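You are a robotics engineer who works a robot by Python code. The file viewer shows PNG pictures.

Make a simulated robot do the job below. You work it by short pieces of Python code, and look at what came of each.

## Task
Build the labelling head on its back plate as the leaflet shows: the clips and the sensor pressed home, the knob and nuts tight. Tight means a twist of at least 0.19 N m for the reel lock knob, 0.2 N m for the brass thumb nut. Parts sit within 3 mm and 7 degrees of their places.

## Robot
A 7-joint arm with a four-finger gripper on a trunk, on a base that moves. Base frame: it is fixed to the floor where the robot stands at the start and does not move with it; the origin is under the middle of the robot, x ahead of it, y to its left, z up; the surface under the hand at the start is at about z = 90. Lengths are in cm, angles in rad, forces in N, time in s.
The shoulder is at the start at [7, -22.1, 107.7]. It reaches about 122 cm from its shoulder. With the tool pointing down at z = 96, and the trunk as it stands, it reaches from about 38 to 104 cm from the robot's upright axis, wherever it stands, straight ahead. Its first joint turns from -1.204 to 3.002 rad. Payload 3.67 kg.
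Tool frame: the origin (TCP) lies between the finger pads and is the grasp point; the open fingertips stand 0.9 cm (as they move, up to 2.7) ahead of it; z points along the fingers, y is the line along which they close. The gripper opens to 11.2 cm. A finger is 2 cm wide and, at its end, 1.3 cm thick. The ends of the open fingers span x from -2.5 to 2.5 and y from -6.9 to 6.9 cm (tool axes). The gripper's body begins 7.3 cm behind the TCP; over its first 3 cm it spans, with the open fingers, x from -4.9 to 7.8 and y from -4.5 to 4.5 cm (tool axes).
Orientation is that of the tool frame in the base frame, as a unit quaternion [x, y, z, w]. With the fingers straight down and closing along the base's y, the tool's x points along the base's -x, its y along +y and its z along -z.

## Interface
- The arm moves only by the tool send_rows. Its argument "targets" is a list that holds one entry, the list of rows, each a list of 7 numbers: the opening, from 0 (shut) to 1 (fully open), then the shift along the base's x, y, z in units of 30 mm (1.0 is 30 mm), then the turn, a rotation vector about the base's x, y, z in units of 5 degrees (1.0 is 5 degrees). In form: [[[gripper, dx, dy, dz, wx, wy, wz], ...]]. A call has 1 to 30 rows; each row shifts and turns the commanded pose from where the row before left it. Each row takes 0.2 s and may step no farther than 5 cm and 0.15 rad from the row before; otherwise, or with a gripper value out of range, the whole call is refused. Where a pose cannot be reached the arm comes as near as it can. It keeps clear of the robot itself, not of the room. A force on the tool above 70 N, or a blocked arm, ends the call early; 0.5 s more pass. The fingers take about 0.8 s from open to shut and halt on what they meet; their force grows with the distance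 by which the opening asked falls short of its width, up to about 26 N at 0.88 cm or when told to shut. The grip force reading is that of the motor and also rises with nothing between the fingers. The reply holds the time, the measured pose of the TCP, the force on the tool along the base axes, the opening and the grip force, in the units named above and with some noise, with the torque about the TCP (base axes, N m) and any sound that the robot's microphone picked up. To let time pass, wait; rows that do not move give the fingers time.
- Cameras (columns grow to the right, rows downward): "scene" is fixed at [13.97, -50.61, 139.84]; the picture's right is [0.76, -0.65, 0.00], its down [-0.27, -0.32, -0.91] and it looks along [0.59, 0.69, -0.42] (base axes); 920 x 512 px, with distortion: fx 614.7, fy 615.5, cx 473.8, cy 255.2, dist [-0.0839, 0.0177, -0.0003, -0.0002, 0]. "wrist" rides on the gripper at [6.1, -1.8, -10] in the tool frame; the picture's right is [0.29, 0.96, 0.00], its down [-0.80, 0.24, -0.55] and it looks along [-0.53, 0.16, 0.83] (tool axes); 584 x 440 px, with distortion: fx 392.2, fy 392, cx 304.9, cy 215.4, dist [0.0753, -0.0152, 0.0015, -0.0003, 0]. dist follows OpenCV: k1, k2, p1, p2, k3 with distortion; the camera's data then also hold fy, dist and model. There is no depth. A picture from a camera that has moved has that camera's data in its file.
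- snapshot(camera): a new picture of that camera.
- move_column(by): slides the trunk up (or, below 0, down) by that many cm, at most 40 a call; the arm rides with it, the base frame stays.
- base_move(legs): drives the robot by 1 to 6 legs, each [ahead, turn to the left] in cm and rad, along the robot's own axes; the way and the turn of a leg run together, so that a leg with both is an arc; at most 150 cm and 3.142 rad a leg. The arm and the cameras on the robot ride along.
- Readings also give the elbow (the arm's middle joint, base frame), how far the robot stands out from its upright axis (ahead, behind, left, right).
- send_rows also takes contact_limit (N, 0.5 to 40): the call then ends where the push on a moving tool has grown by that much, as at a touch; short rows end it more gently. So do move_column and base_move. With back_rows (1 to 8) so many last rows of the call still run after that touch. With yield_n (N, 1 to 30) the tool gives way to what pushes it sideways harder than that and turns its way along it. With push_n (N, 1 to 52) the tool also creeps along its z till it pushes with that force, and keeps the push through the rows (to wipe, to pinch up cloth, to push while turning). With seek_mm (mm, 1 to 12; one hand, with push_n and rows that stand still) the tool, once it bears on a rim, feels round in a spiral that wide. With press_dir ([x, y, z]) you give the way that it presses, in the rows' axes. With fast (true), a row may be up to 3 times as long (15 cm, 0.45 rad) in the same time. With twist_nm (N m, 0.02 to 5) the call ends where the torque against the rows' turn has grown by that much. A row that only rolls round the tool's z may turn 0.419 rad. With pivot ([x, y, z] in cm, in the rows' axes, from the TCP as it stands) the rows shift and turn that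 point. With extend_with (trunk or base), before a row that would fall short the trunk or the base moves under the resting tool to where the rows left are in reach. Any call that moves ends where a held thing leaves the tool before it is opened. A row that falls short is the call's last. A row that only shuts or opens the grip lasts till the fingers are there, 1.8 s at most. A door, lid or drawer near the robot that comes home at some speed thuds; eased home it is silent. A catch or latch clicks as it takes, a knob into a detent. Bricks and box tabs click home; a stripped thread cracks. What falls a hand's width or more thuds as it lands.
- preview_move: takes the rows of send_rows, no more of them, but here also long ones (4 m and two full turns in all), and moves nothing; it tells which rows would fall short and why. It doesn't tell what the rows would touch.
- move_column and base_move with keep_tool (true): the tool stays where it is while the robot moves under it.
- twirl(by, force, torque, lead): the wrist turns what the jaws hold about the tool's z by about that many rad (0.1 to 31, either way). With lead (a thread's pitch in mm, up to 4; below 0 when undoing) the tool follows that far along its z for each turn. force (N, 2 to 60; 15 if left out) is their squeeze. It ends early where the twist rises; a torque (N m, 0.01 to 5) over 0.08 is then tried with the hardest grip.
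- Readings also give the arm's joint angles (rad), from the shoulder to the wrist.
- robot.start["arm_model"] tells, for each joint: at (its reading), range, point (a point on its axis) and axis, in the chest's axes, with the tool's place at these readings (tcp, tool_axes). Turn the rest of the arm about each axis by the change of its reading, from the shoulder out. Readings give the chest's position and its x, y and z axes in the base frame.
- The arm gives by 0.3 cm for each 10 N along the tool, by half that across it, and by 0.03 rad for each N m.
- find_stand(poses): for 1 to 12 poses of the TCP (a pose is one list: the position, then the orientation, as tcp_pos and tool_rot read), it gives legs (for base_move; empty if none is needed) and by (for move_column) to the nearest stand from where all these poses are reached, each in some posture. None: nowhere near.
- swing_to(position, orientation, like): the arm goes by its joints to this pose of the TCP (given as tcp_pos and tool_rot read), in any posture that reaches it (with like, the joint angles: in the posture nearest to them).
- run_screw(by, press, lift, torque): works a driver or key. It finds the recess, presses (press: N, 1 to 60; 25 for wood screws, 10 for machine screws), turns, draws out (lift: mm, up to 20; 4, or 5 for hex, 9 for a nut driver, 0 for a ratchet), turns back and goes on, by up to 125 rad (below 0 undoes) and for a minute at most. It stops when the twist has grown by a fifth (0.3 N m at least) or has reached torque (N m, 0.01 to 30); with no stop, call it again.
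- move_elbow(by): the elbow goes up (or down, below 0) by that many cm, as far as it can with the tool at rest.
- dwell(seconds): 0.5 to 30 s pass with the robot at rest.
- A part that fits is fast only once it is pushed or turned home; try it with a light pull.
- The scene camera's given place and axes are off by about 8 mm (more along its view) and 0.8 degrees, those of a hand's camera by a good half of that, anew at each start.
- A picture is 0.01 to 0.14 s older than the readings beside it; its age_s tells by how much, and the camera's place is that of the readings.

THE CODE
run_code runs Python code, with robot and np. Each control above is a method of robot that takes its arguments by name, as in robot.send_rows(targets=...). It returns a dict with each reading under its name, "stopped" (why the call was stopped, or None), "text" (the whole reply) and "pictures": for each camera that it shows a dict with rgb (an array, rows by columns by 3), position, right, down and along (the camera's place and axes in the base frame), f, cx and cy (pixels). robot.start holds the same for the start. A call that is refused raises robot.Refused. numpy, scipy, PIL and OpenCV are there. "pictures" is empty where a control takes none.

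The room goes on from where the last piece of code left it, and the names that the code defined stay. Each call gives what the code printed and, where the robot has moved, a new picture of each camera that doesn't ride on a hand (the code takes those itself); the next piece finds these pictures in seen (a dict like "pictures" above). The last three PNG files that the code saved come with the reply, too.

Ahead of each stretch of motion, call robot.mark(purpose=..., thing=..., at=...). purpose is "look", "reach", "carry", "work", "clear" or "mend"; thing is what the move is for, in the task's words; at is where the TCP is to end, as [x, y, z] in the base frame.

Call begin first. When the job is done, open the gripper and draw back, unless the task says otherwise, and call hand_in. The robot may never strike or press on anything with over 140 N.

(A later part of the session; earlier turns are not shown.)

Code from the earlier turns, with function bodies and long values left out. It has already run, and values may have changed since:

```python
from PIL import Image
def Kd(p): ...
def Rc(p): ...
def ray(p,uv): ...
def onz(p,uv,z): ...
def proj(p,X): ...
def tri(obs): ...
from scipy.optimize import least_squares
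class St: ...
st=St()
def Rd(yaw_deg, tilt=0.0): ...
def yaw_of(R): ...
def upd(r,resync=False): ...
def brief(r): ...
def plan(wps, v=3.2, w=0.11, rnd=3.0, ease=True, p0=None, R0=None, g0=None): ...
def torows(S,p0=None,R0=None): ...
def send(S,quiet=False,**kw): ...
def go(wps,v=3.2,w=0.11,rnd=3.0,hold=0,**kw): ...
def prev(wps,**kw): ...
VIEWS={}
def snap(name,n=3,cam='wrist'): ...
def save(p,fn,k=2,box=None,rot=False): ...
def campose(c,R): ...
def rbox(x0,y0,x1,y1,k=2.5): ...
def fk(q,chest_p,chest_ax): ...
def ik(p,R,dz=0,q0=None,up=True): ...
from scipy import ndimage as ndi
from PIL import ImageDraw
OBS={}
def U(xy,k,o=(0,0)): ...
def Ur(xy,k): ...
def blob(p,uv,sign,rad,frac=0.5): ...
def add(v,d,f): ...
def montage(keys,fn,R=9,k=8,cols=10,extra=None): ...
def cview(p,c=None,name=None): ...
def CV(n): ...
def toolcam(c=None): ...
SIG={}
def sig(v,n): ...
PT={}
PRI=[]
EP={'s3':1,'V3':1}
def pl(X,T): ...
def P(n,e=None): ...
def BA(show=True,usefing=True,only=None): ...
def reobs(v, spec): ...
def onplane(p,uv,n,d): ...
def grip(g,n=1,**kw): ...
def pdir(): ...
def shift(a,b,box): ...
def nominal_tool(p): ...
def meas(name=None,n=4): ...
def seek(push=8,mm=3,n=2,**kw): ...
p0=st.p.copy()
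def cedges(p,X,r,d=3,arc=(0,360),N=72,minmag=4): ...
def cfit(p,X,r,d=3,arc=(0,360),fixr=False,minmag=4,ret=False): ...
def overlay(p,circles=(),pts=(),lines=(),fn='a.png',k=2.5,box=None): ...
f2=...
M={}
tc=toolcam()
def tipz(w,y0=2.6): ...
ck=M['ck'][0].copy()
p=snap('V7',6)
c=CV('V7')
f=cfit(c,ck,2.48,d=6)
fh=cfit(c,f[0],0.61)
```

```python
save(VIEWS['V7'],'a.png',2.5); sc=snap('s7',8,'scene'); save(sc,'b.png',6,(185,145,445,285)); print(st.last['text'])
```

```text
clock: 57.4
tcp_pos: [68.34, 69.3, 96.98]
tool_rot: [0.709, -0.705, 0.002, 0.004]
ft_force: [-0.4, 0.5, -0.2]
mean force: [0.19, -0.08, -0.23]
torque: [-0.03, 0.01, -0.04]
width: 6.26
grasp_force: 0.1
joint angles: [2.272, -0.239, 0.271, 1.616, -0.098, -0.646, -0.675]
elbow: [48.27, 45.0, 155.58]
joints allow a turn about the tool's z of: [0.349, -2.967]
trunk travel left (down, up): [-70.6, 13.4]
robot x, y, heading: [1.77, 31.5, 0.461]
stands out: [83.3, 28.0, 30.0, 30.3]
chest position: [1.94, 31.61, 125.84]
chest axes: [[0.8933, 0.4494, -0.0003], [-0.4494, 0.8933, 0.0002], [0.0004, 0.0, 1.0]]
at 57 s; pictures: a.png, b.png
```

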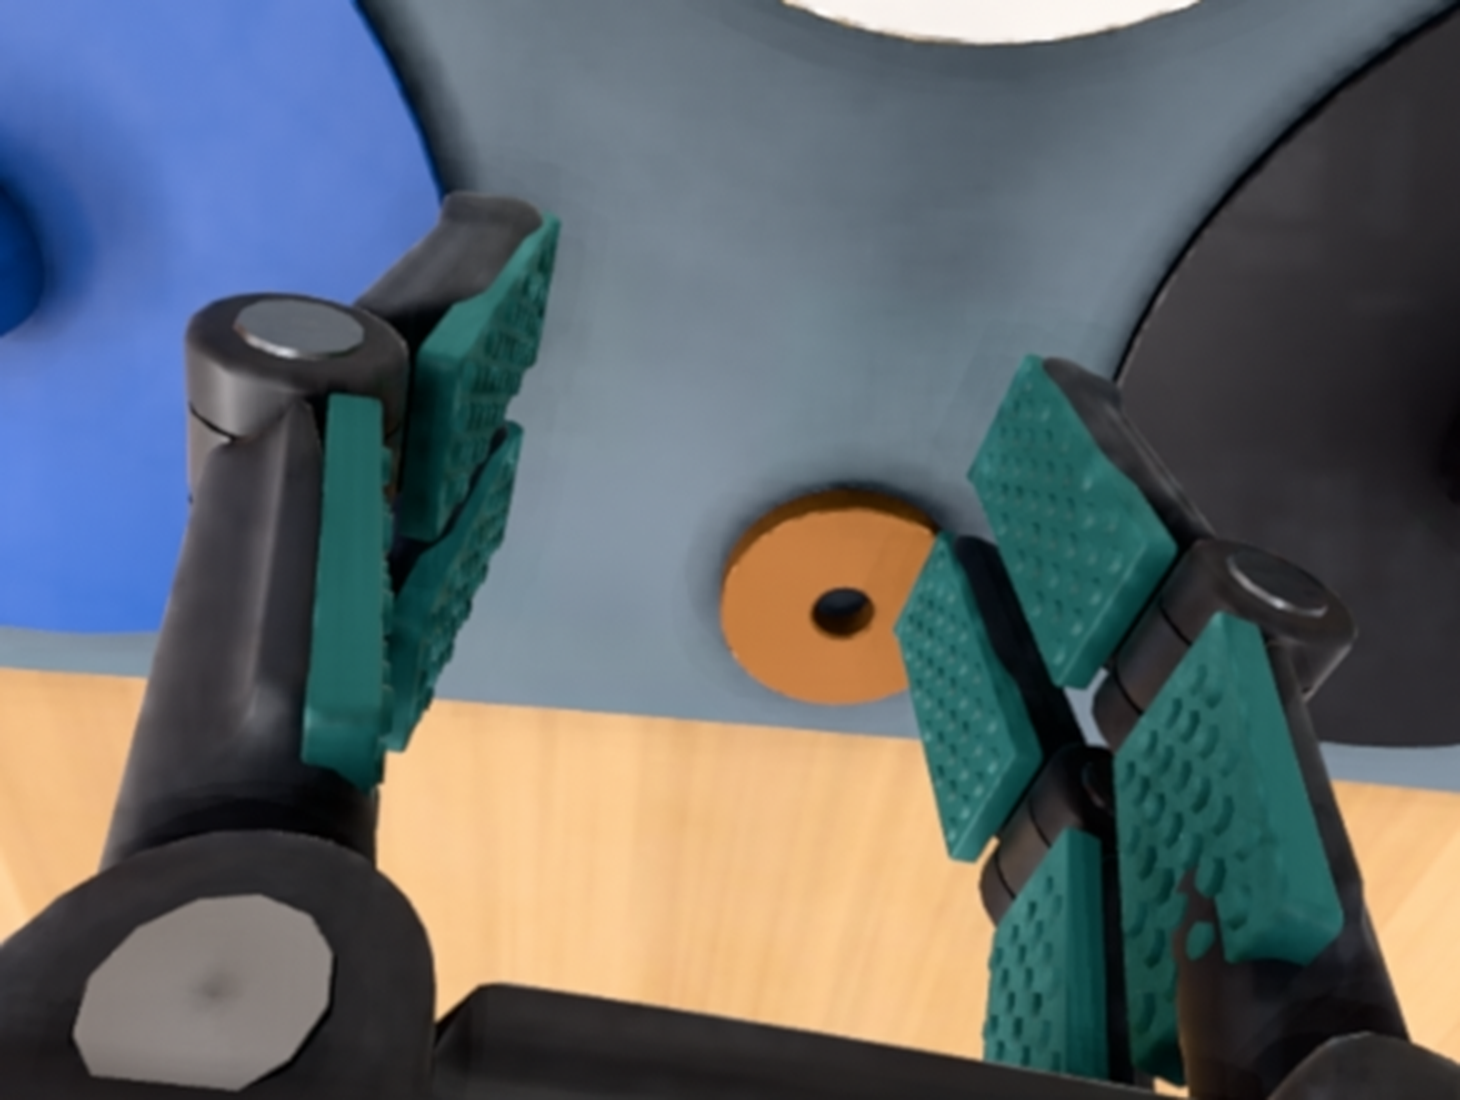

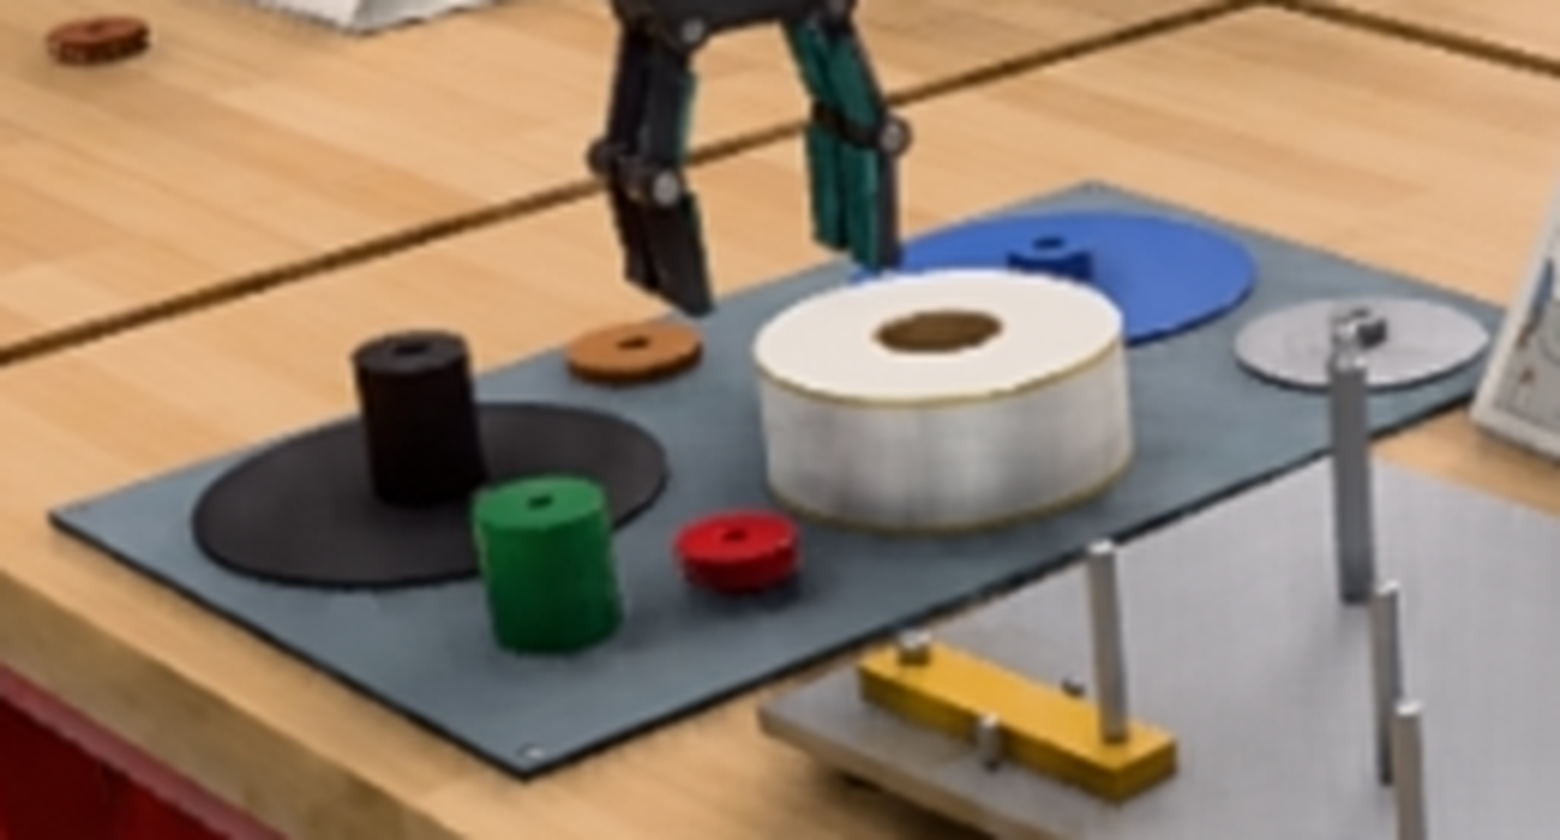

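```python
c=CV('V7'); X=onz(c,U((843,612),2.5),91.2); fh=cfit(c,X,0.61); f=cfit(c,fh[0],2.48,d=3,arc=(-150,130)); print(f,fh,c['tp'],st.p)
print(tri([(c,proj(c,fh[0])),(CV('s7'),blob(VIEWS['s7'],U((633,343),6,(185,145)),-1,3.5))]))
tc=toolcam()
for x,uv in [(2.5,(560,214)),(2.5,(1029,355)),(0.5,(968,476)),(-0.5,(942,533)),(-2.5,(894,631))]: print(x,onplane(tc,U(uv,2.5),[1,0,0],x))
ck=fh[0].copy()
aim=ck[:2]+(st.p-c['tp'])[:2]*0.5
robot.mark(purpose='reach',thing='brown friction washer',at=[float(ck[0]),float(ck[1]),93.2])
r=go([(np.r_[aim,95.2],None,0.56)],v=2.0,rnd=1.0,hold=1)
p=snap('V8',4); EP['V8']=1; c=CV('V8'); overlay(c,[(ck,2.48),(ck,0.61)]); print(cfit(c,ck,0.61),c['tp'])
```

```text
(array([64.97, 73.99, 91.2 ]), 2.483, 0.09, 72) (array([64.98, 73.99, 91.2 ]), 0.625, 0.08, 72) [68.35 69.31 96.95] [68.26 69.44 97.  ]
(array([64.93, 74.05, 91.18]), [array([0.6, 1. ]), array([0.2, 0.1])])
2.5 [ 2.5  -3.17  2.47]
2.5 [2.5  3.13 2.32]
0.5 [0.5  3.15 2.44]
-0.5 [-0.5   3.15  2.39]
-2.5 [-2.5   3.14  2.43]
t 58.9 p [64.94, 74.18, 95.22] yaw 90.3 z [-0.   -0.01 -1.  ] F [-0.2, 0.0, 0.6] T [-0.02, -0.02, -0.01] w 6.26 gf 0.0 stop None
(array([64.82, 74.02, 91.2 ]), 0.488, 0.52, 72) [65.07 74.15 95.11]
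at 59 s; pictures: scene, a.png
```

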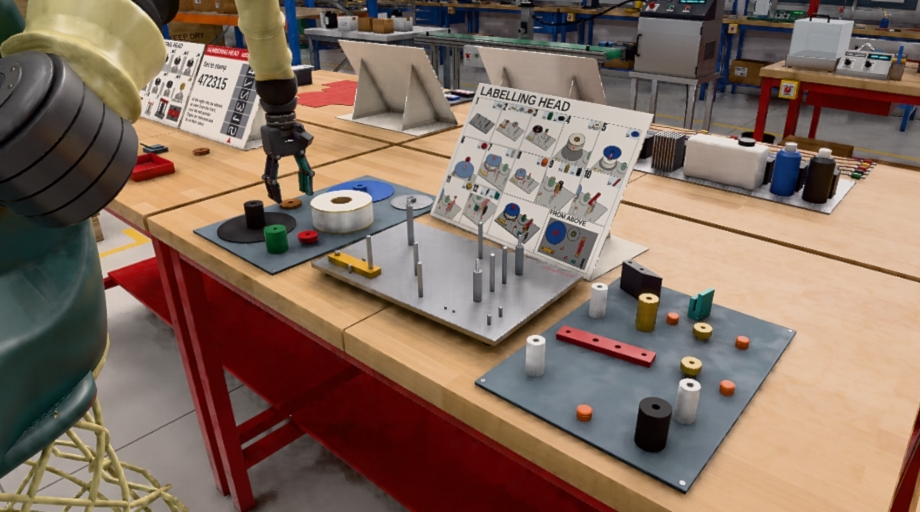

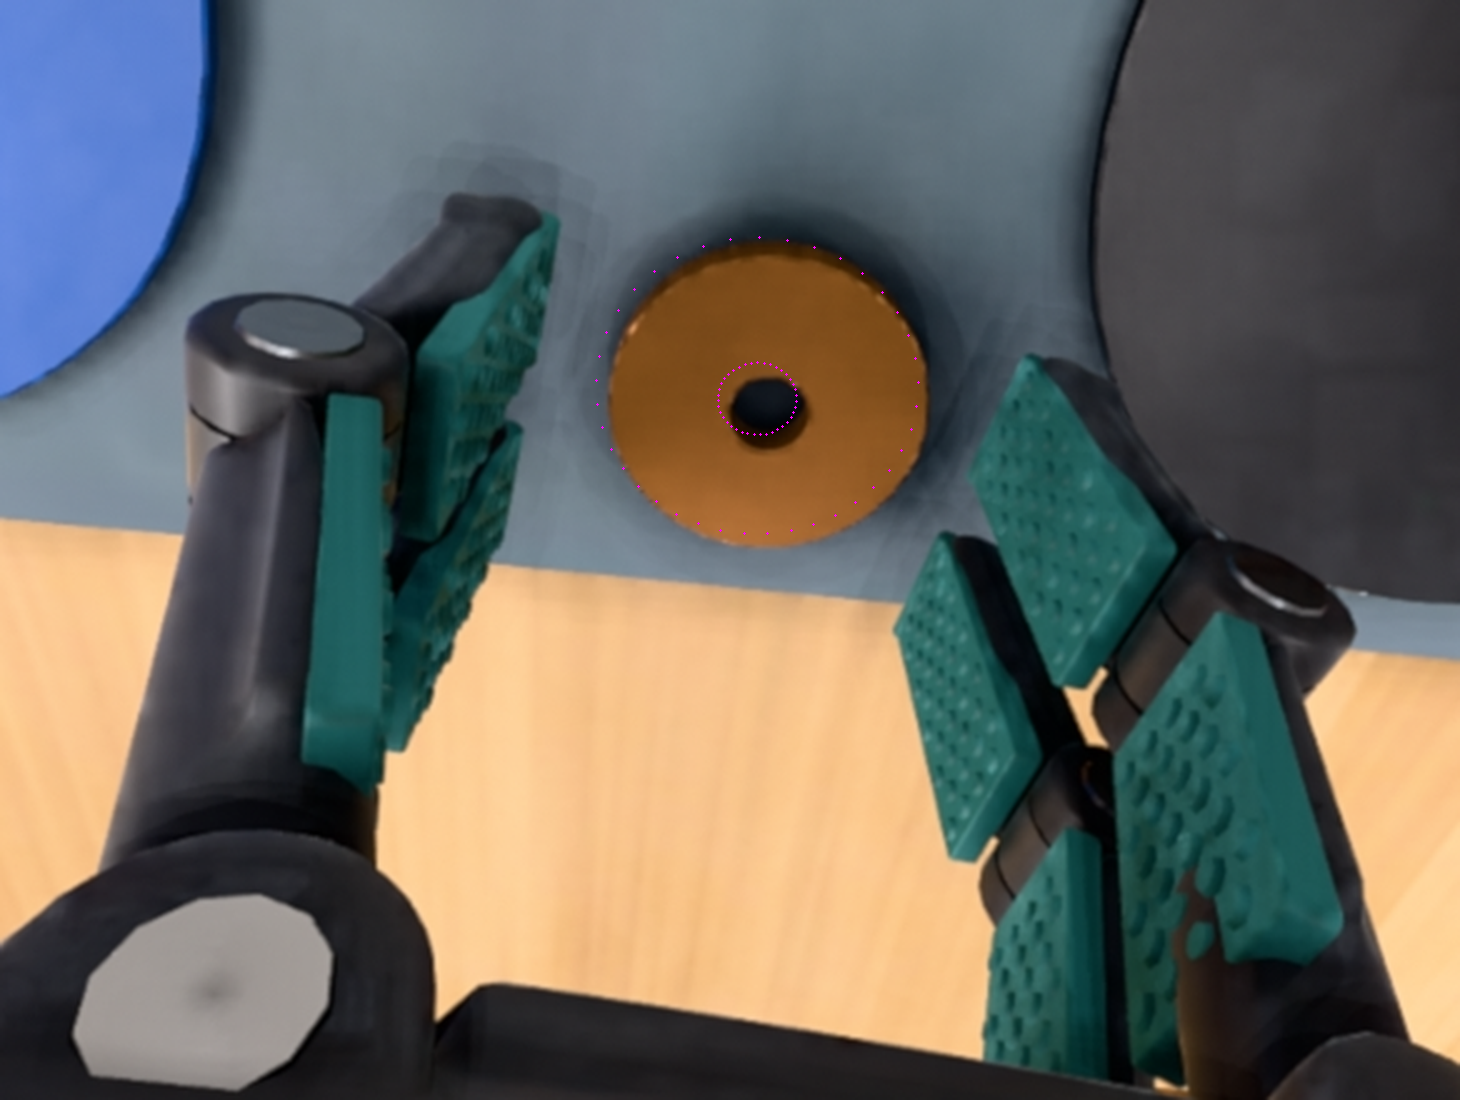

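```python
def cfit3(p,X,r,d=3,arc=(0,360),minmag=4):
    # known radius, free height
    X=np.array(X,float)
    for it in range(3):
        E=cedges(p,X,r,d if it==0 else min(d,2),arc,minmag=minmag); sc=np.linalg.norm(X-p['position'])/p['f']
        s=least_squares(lambda x:np.linalg.norm(onz(p,E,x[2])[:,:2]-x[:2],axis=1)-r,X,loss='cauchy',f_scale=0.3*sc); X=s.x
    return X,round(float(np.median(np.abs(s.fun))/sc),2),len(E)
X=onz(c,U((768,411),2.5),91.2); fh=cfit(c,X,0.62); f=cfit(c,fh[0],2.48,d=2); f3=cfit3(c,f[0],2.483,d=2); print(fh,f,f3,c['tp'],st.p)
off=(f[0]-c['tp'])[:2]; print(off)
aim=st.p[:2]+off*0.7
r=go([(np.r_[aim,94.2],None,0.56),(np.r_[aim,93.05],None,0.56)],v=1.0,rnd=0.5,contact_limit=8)
if not r['stopped']:
    r=grip(0.0,2); p=snap('G2',4); EP['G2']=1; c=CV('G2'); print(c['tp']); save(p,'a.png',2.5); print(r['text'])
```

```text
(array([64.74, 74.18, 91.2 ]), 0.618, 0.09, 72) (array([64.74, 74.19, 91.2 ]), 2.491, 0.2, 72) (array([64.75, 74.17, 91.24]), 0.2, 72) [65.07 74.15 95.11] [64.94 74.05 95.2 ]
[-0.32  0.03]
t 60.3 p [64.79, 74.07, 93.1] yaw 90.3 z [-0.   -0.01 -1.  ] F [-0.2, 0.0, 0.9] T [-0.06, 0.03, 0.01] w 6.26 gf 0.1 stop None
t 61.0 p [64.78, 74.1, 93.22] yaw 90.2 z [-0. -0. -1.] F [-0.7, 0.5, 3.2] T [0.0, 0.06, 0.04] w 4.76 gf 25.5 stop None
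[64.79 74.12 93.21]
clock: 61.0
tcp_pos: [64.78, 74.1, 93.22]
tool_rot: [0.709, -0.706, 0.0, 0.002]
ft_force: [-0.7, 0.5, 3.2]
mean force: [-0.12, -0.11, 3.02]
torque: [0.0, 0.06, 0.04]
width: 4.76
grasp_force: 25.5
joint angles: [2.199, -0.269, 0.349, 1.566, -0.225, -0.63, -0.508]
elbow: [49.11, 47.19, 152.2]
joints allow a turn about the tool's z of: [0.349, -3.142]
trunk travel left (down, up): [-70.6, 13.4]
robot x, y, heading: [1.77, 31.5, 0.461]
stands out: [82.4, 28.0, 30.0, 30.4]
chest position: [1.89, 31.6, 125.79]
chest axes: [[0.8933, 0.4494, 0.0001], [-0.4494, 0.8933, 0.0002], [0.0, -0.0002, 1.0]]
at 61 s; pictures: scene, a.png
```

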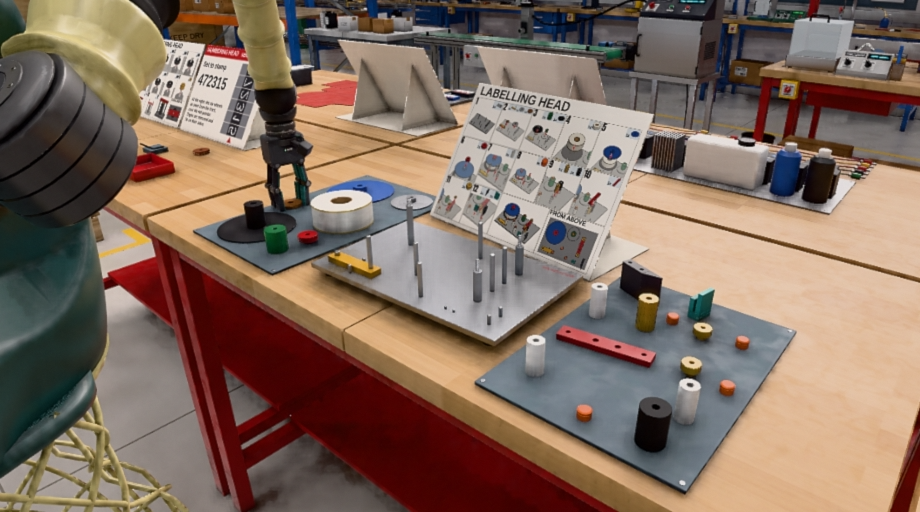

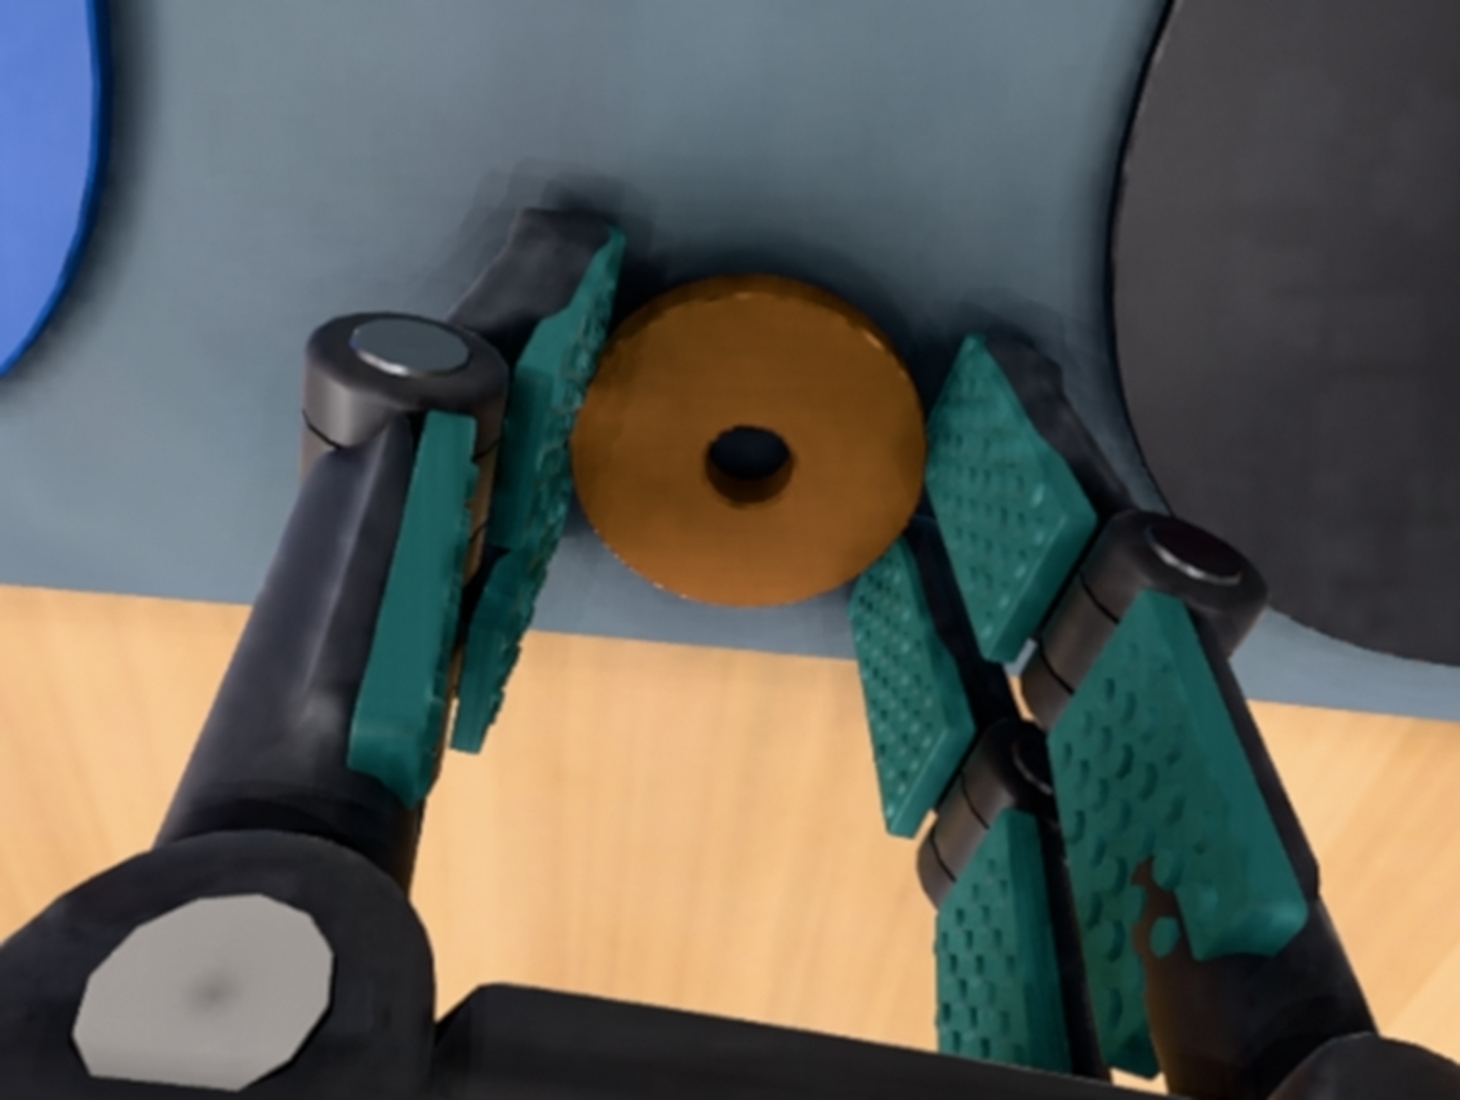

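```python
def platecheck():
    q=snap('schk',4,'scene'); out={}
    for n,b in dict(cFR=(480,328,512,350),pins=(482,302,508,328),cFL=(305,257,326,274),cBR=(560,268,585,290)).items():
        s_=shift(VIEWS['s7'],q,b); out[n]=None if s_ is None else np.round(s_,2)
    print('plate',out); return q
def inhand(name,z,r,x=0,y=0,d=5,arc=(0,360),minmag=4,free=True):
    tc=toolcam(); tc['rgb']=VIEWS[name]['rgb']
    if free: return cfit3(tc,[x,y,z],r,d,arc,minmag)
    return cfit(tc,[x,y,z],r,d,arc,minmag=minmag)
f=inhand('G2',2.0,2.483); print(f, inhand('G2',f[0][2],0.62,*f[0][:2],free=False))
platecheck()
rl=P('rl'); print(rl)
robot.mark(purpose='carry',thing='brown friction washer',at=[float(rl[0]),float(rl[1]),95.0])
r=go([(np.r_[st.p[:2],102],None,0),(np.r_[rl[0],rl[1]+6,107],None,0),(np.r_[rl[:2],106.5],None,0),(np.r_[rl[:2],104.7],None,0)],v=3.2,rnd=2.0,hold=2)
tp,Rt=meas('H4'); f=inhand('H4',2.0,2.483); print(f,tp,tp+Rt@f[0]-rl); save(VIEWS['H4'],'a.png',2.5)
q=platecheck(); save(q,'b.png',8,(340,140,480,260))
```

```text
(array([-0.01, -0.01,  2.03]), 0.27, 72) (array([-0.01, -0.02,  2.03]), 0.62, 0.08, 72)
plate {'cFR': array([ 0.06, -0.05], dtype=float32), 'pins': array([-0.01,  0.06], dtype=float32), 'cFL': array([0.01, 0.05], dtype=float32), 'cBR': array([-0.01,  0.  ], dtype=float32)}
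[ 71.66  35.91 101.16]
t 65.2 p [71.72, 35.74, 104.82] yaw 90.2 z [-0.   -0.01 -1.  ] F [0.6, 0.6, -0.4] T [0.03, 0.0, -0.03] w 4.76 gf 26.1 stop None
(array([-0.03, -0.01,  2.04]), 0.39, 72) [ 71.69  35.77 104.73] [ 0.04 -0.13  1.53]
plate {'cFR': array([ 0.07, -0.04], dtype=float32), 'pins': array([0.01, 0.08], dtype=float32), 'cFL': array([-0.17,  0.16], dtype=float32), 'cBR': array([0.02, 0.05], dtype=float32)}
at 65 s; pictures: scene, a.png, b.png
```

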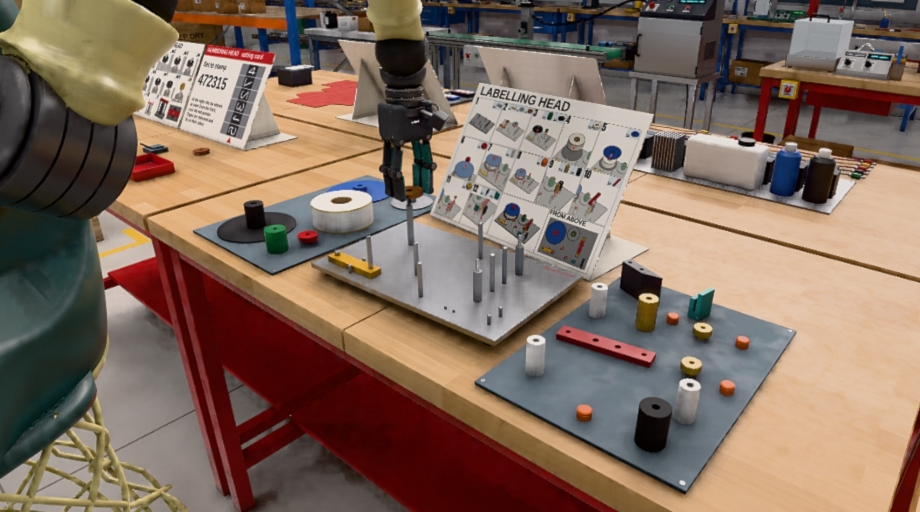

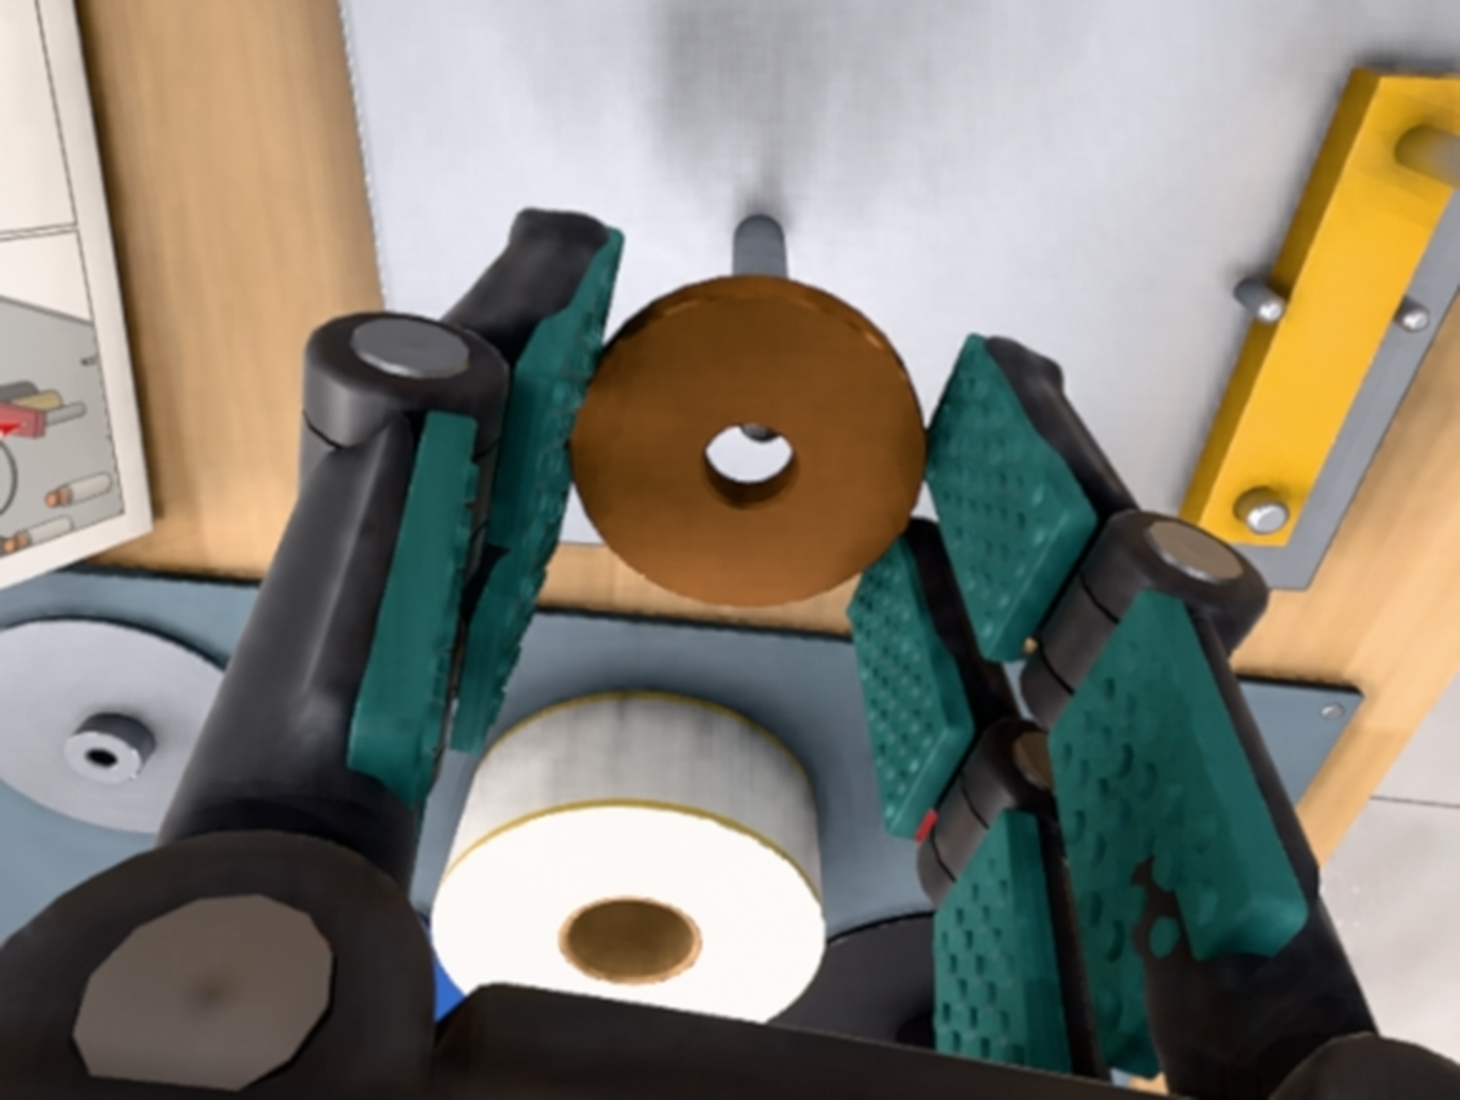

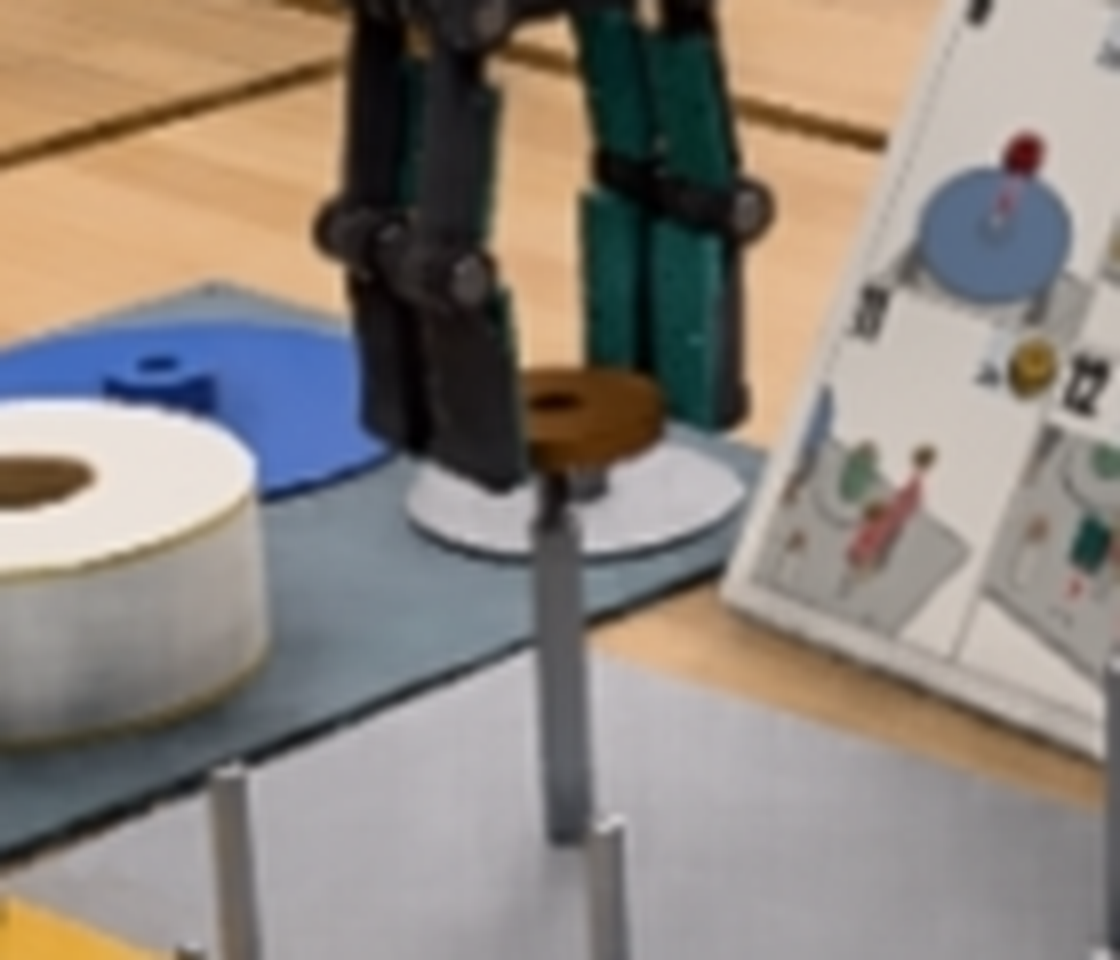

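```python
c=CV('H4'); ZP=92.15
def nearang(c,X): d=c['position'][:2]-np.array(X)[:2]; return np.degrees(np.arctan2(d[1],d[0]))
def base(c,X,r,half=75,d=4,fixr=True,z=None):
    X=np.r_[X[:2],ZP if z is None else z]; a=nearang(c,X); return cfit(c,X,r,d=d,arc=(a-half,a+half),fixr=fixr)
b=base(c,P('rl'),0.6,85,fixr=False); print(b, base(c,P('rl'),0.58)); 
add('H4',dict(pv=(1267,517),stb=(1271,309),stf=(1415,321),cFL=(1309,589),gy=(100,757,-1,10)),lambda x:U(x,2.5))
for n in('pv','stb','stf','cFL','gy'): print(n,onz(c,OBS['H4',n],P(n)[2])-P(n))
overlay(c,[(b[0],b[1]),(P('rl'),0.4)],k=6,box=(240,60,380,230))
```

```text
(array([71.49, 35.73, 92.15]), 0.588, 0.03, 72) (array([71.5 , 35.72, 92.15]), 0.58, 0.04, 72)
pv [ 0.18 -0.06  0.  ]
stb [ 0.14 -0.06  0.  ]
stf [ 0.12 -0.01  0.  ]
cFL [0.03 0.02 0.  ]
gy [ 0.07 -0.15  0.  ]
at 65 s; pictures: a.png
```

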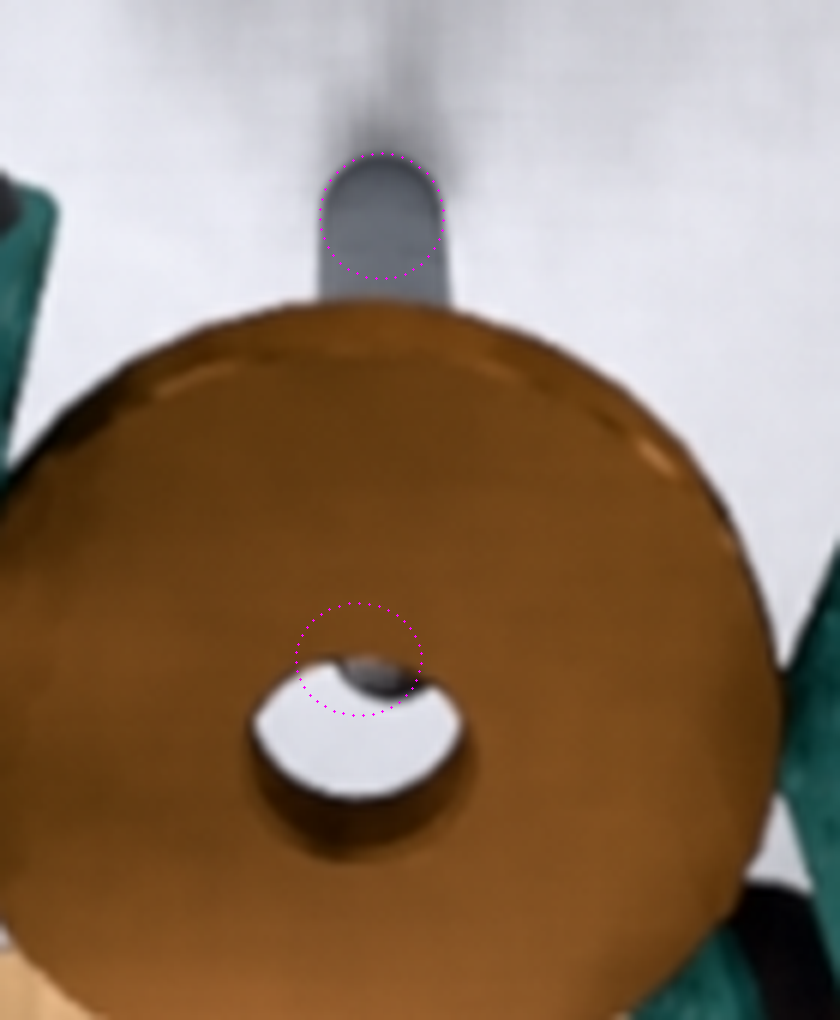

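```python
def lower(aim,z,lim=5,v=0.5,first=0.3,R=None,**kw):
    aim=np.array(aim[:2],float); R=st.R if R is None else R; z0=st.p[2]
    n=max(int(np.ceil((z0-first-z)/v)),1); zs=np.r_[z0-first,np.linspace(z0-first,z,n+1)[1:]]
    S=[(np.r_[aim,q],R,st.g) for q in zs]
    r=send(S,contact_limit=lim,**kw)
    if r['stopped']: st.p=np.r_[aim,st.mp[2]]; st.R=R
    return r
b=base(c,P('rl'),0.59); OBS['H4','rlb']=proj(c,b[0])
hole=c['tp']+c['Rt']@[-0.02,-0.01,2.83]; off=(b[0]-hole)[:2]; print(off)
aim=st.p[:2]+off
r=lower(aim,94.6)
tp,Rt=meas('H5'); print(tp); save(VIEWS['H5'],'a.png',2.5)
```

```text
[-0.21 -0.04]
t 66.9 p [71.37, 35.8, 102.68] yaw 90.2 z [ 0.   -0.01 -1.  ] F [-0.9, -0.3, 0.6] T [-0.02, 0.03, 0.0] w 4.76 gf 25.3 stop stopped in row 6: the force on the tool changed by as much as was asked; the commanded pose now lies on the row's line, as far along as the tool got
[ 71.35  35.84 102.59]
at 67 s; pictures: scene, a.png
```

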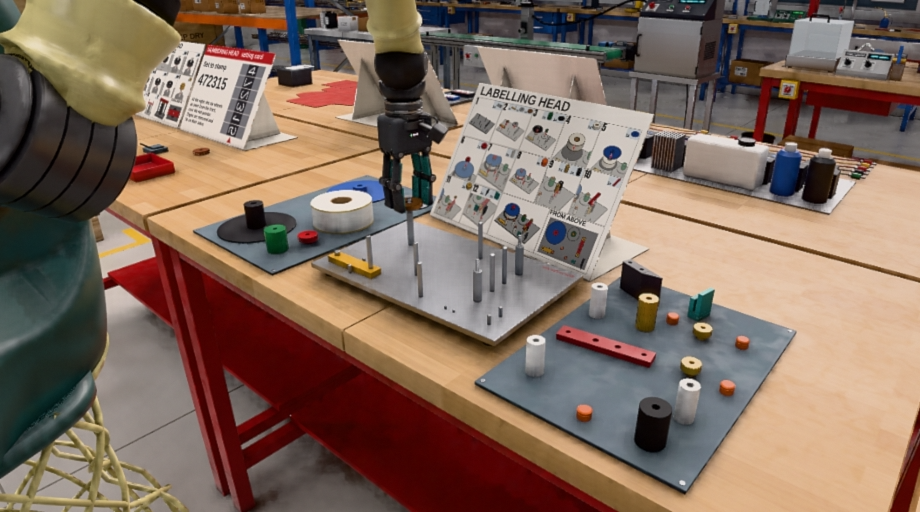

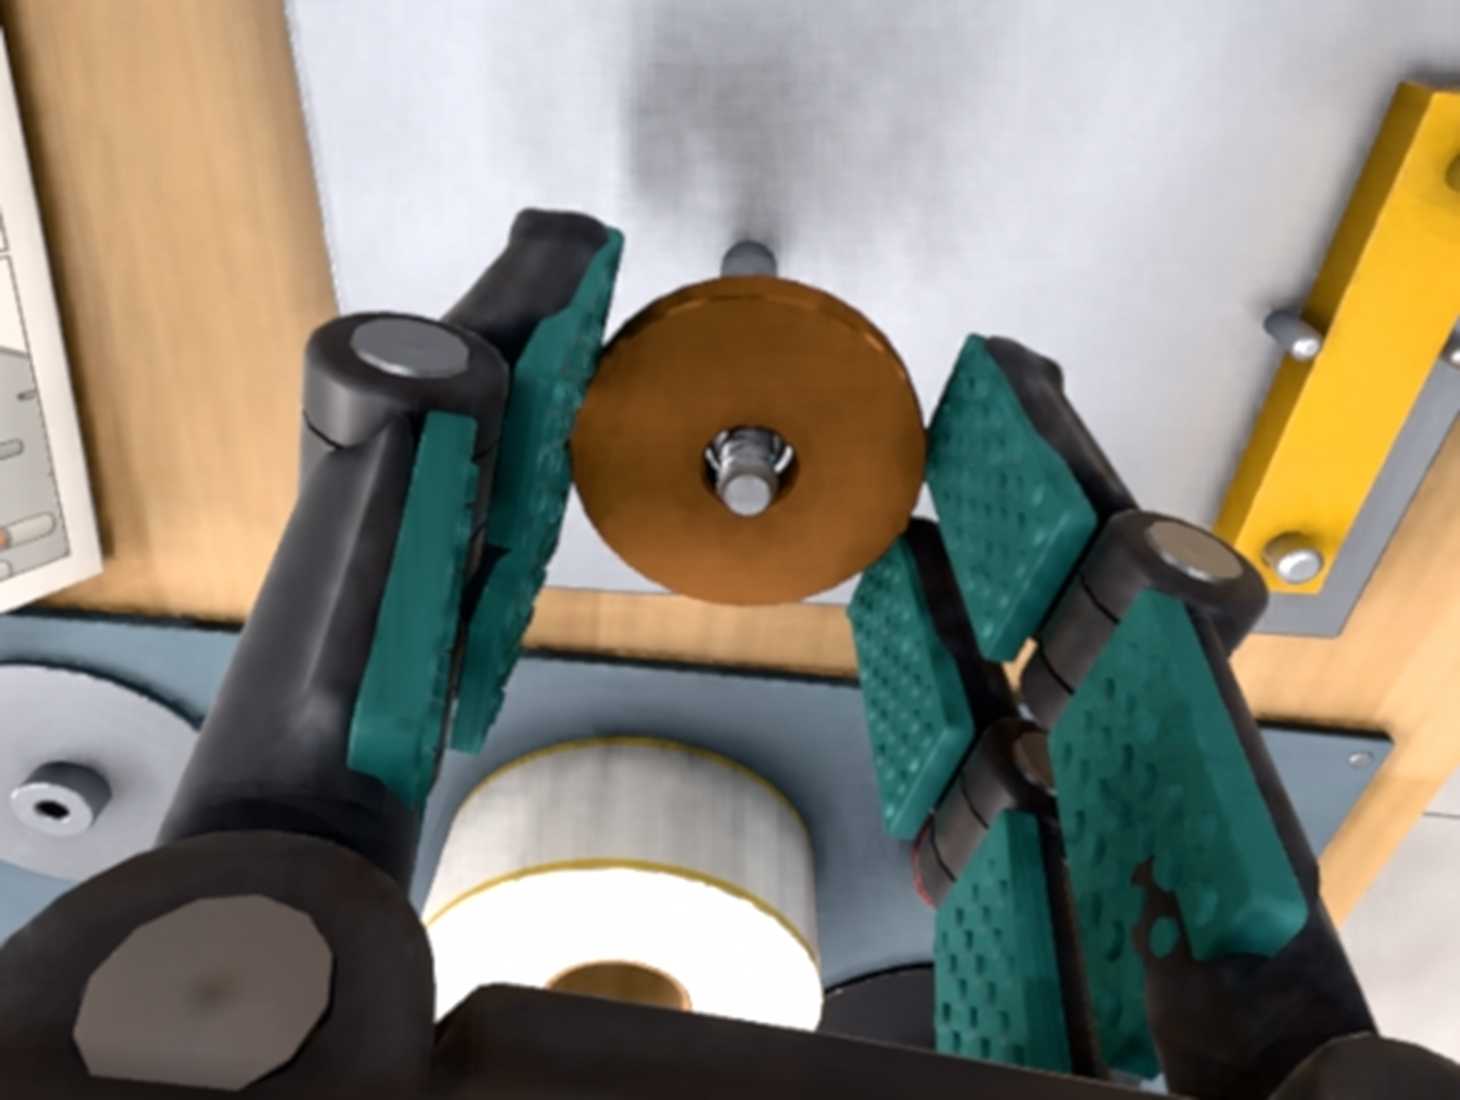

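```python
c=CV('H5'); b=base(c,b[0],0.59,70); f=inhand('H5',2.03,0.62,free=False,d=2); print(b,f)
hole=c['tp']+c['Rt']@[f[0][0],f[0][1],2.83]; print('base off',b[0]-hole)
top=cfit(c,onz(c,U((746,494),2.5),101.2),0.3,d=2); print(top,top[0]-hole)
overlay(c,[(b[0],0.59),(top[0],top[1]),(np.r_[b[0][:2],99.8],0.59),(np.r_[b[0][:2],101.2],0.3)],k=14,box=(270,160,330,220))
save(c,'b.png',14,(270,160,330,220))
```

```text
(array([71.38, 35.81, 92.15]), 0.59, 0.08, 72) (array([-0.08,  0.04,  2.03]), 0.645, 0.95, 72)
base off [ 0.07 -0.09 -7.61]
(array([ 71.36,  35.94, 101.2 ]), 0.306, 0.08, 72) [0.05 0.04 1.44]
at 67 s; pictures: a.png, b.png
```

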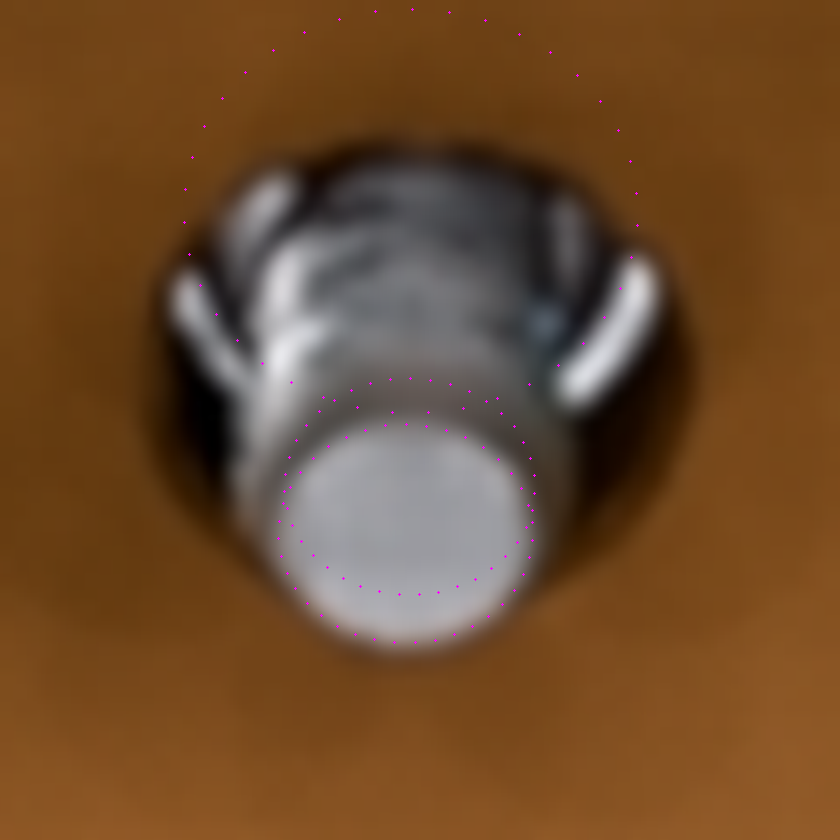

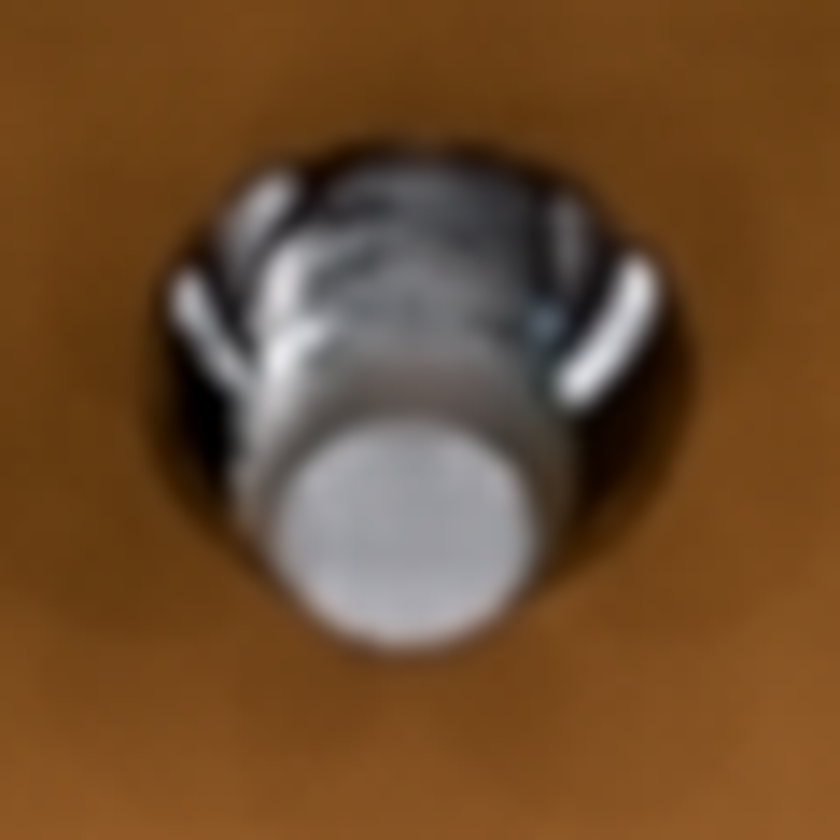

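```python
robot.mark(purpose='work',thing='brown friction washer',at=[float(aim[0]),float(aim[1]),95.0])
r=seek(8,2)
tp,Rt=meas('H6'); print(tp); save(VIEWS['H6'],'a.png',2.5)
```

```text
t 78.6 p [71.35, 35.78, 95.1] yaw 91.0 z [-0.    0.01 -1.  ] F [1.2, 2.6, 1.3] T [0.05, -0.01, -0.03] w 4.76 gf 25.9 stop stopped in row 2: it sank and bears again, or is held from two sides; the commanded pose is now the measured one
['mean force: [-0.11, -0.72, 3.4]', 'the tool went since the first touch: [-0.02, -0.06, 0.02]', 'stopped in row 2: it sank and bears again, or is held from two sides; the commanded pose is now the measured one']
[71.38 35.77 95.06]
at 79 s; pictures: scene, a.png
```

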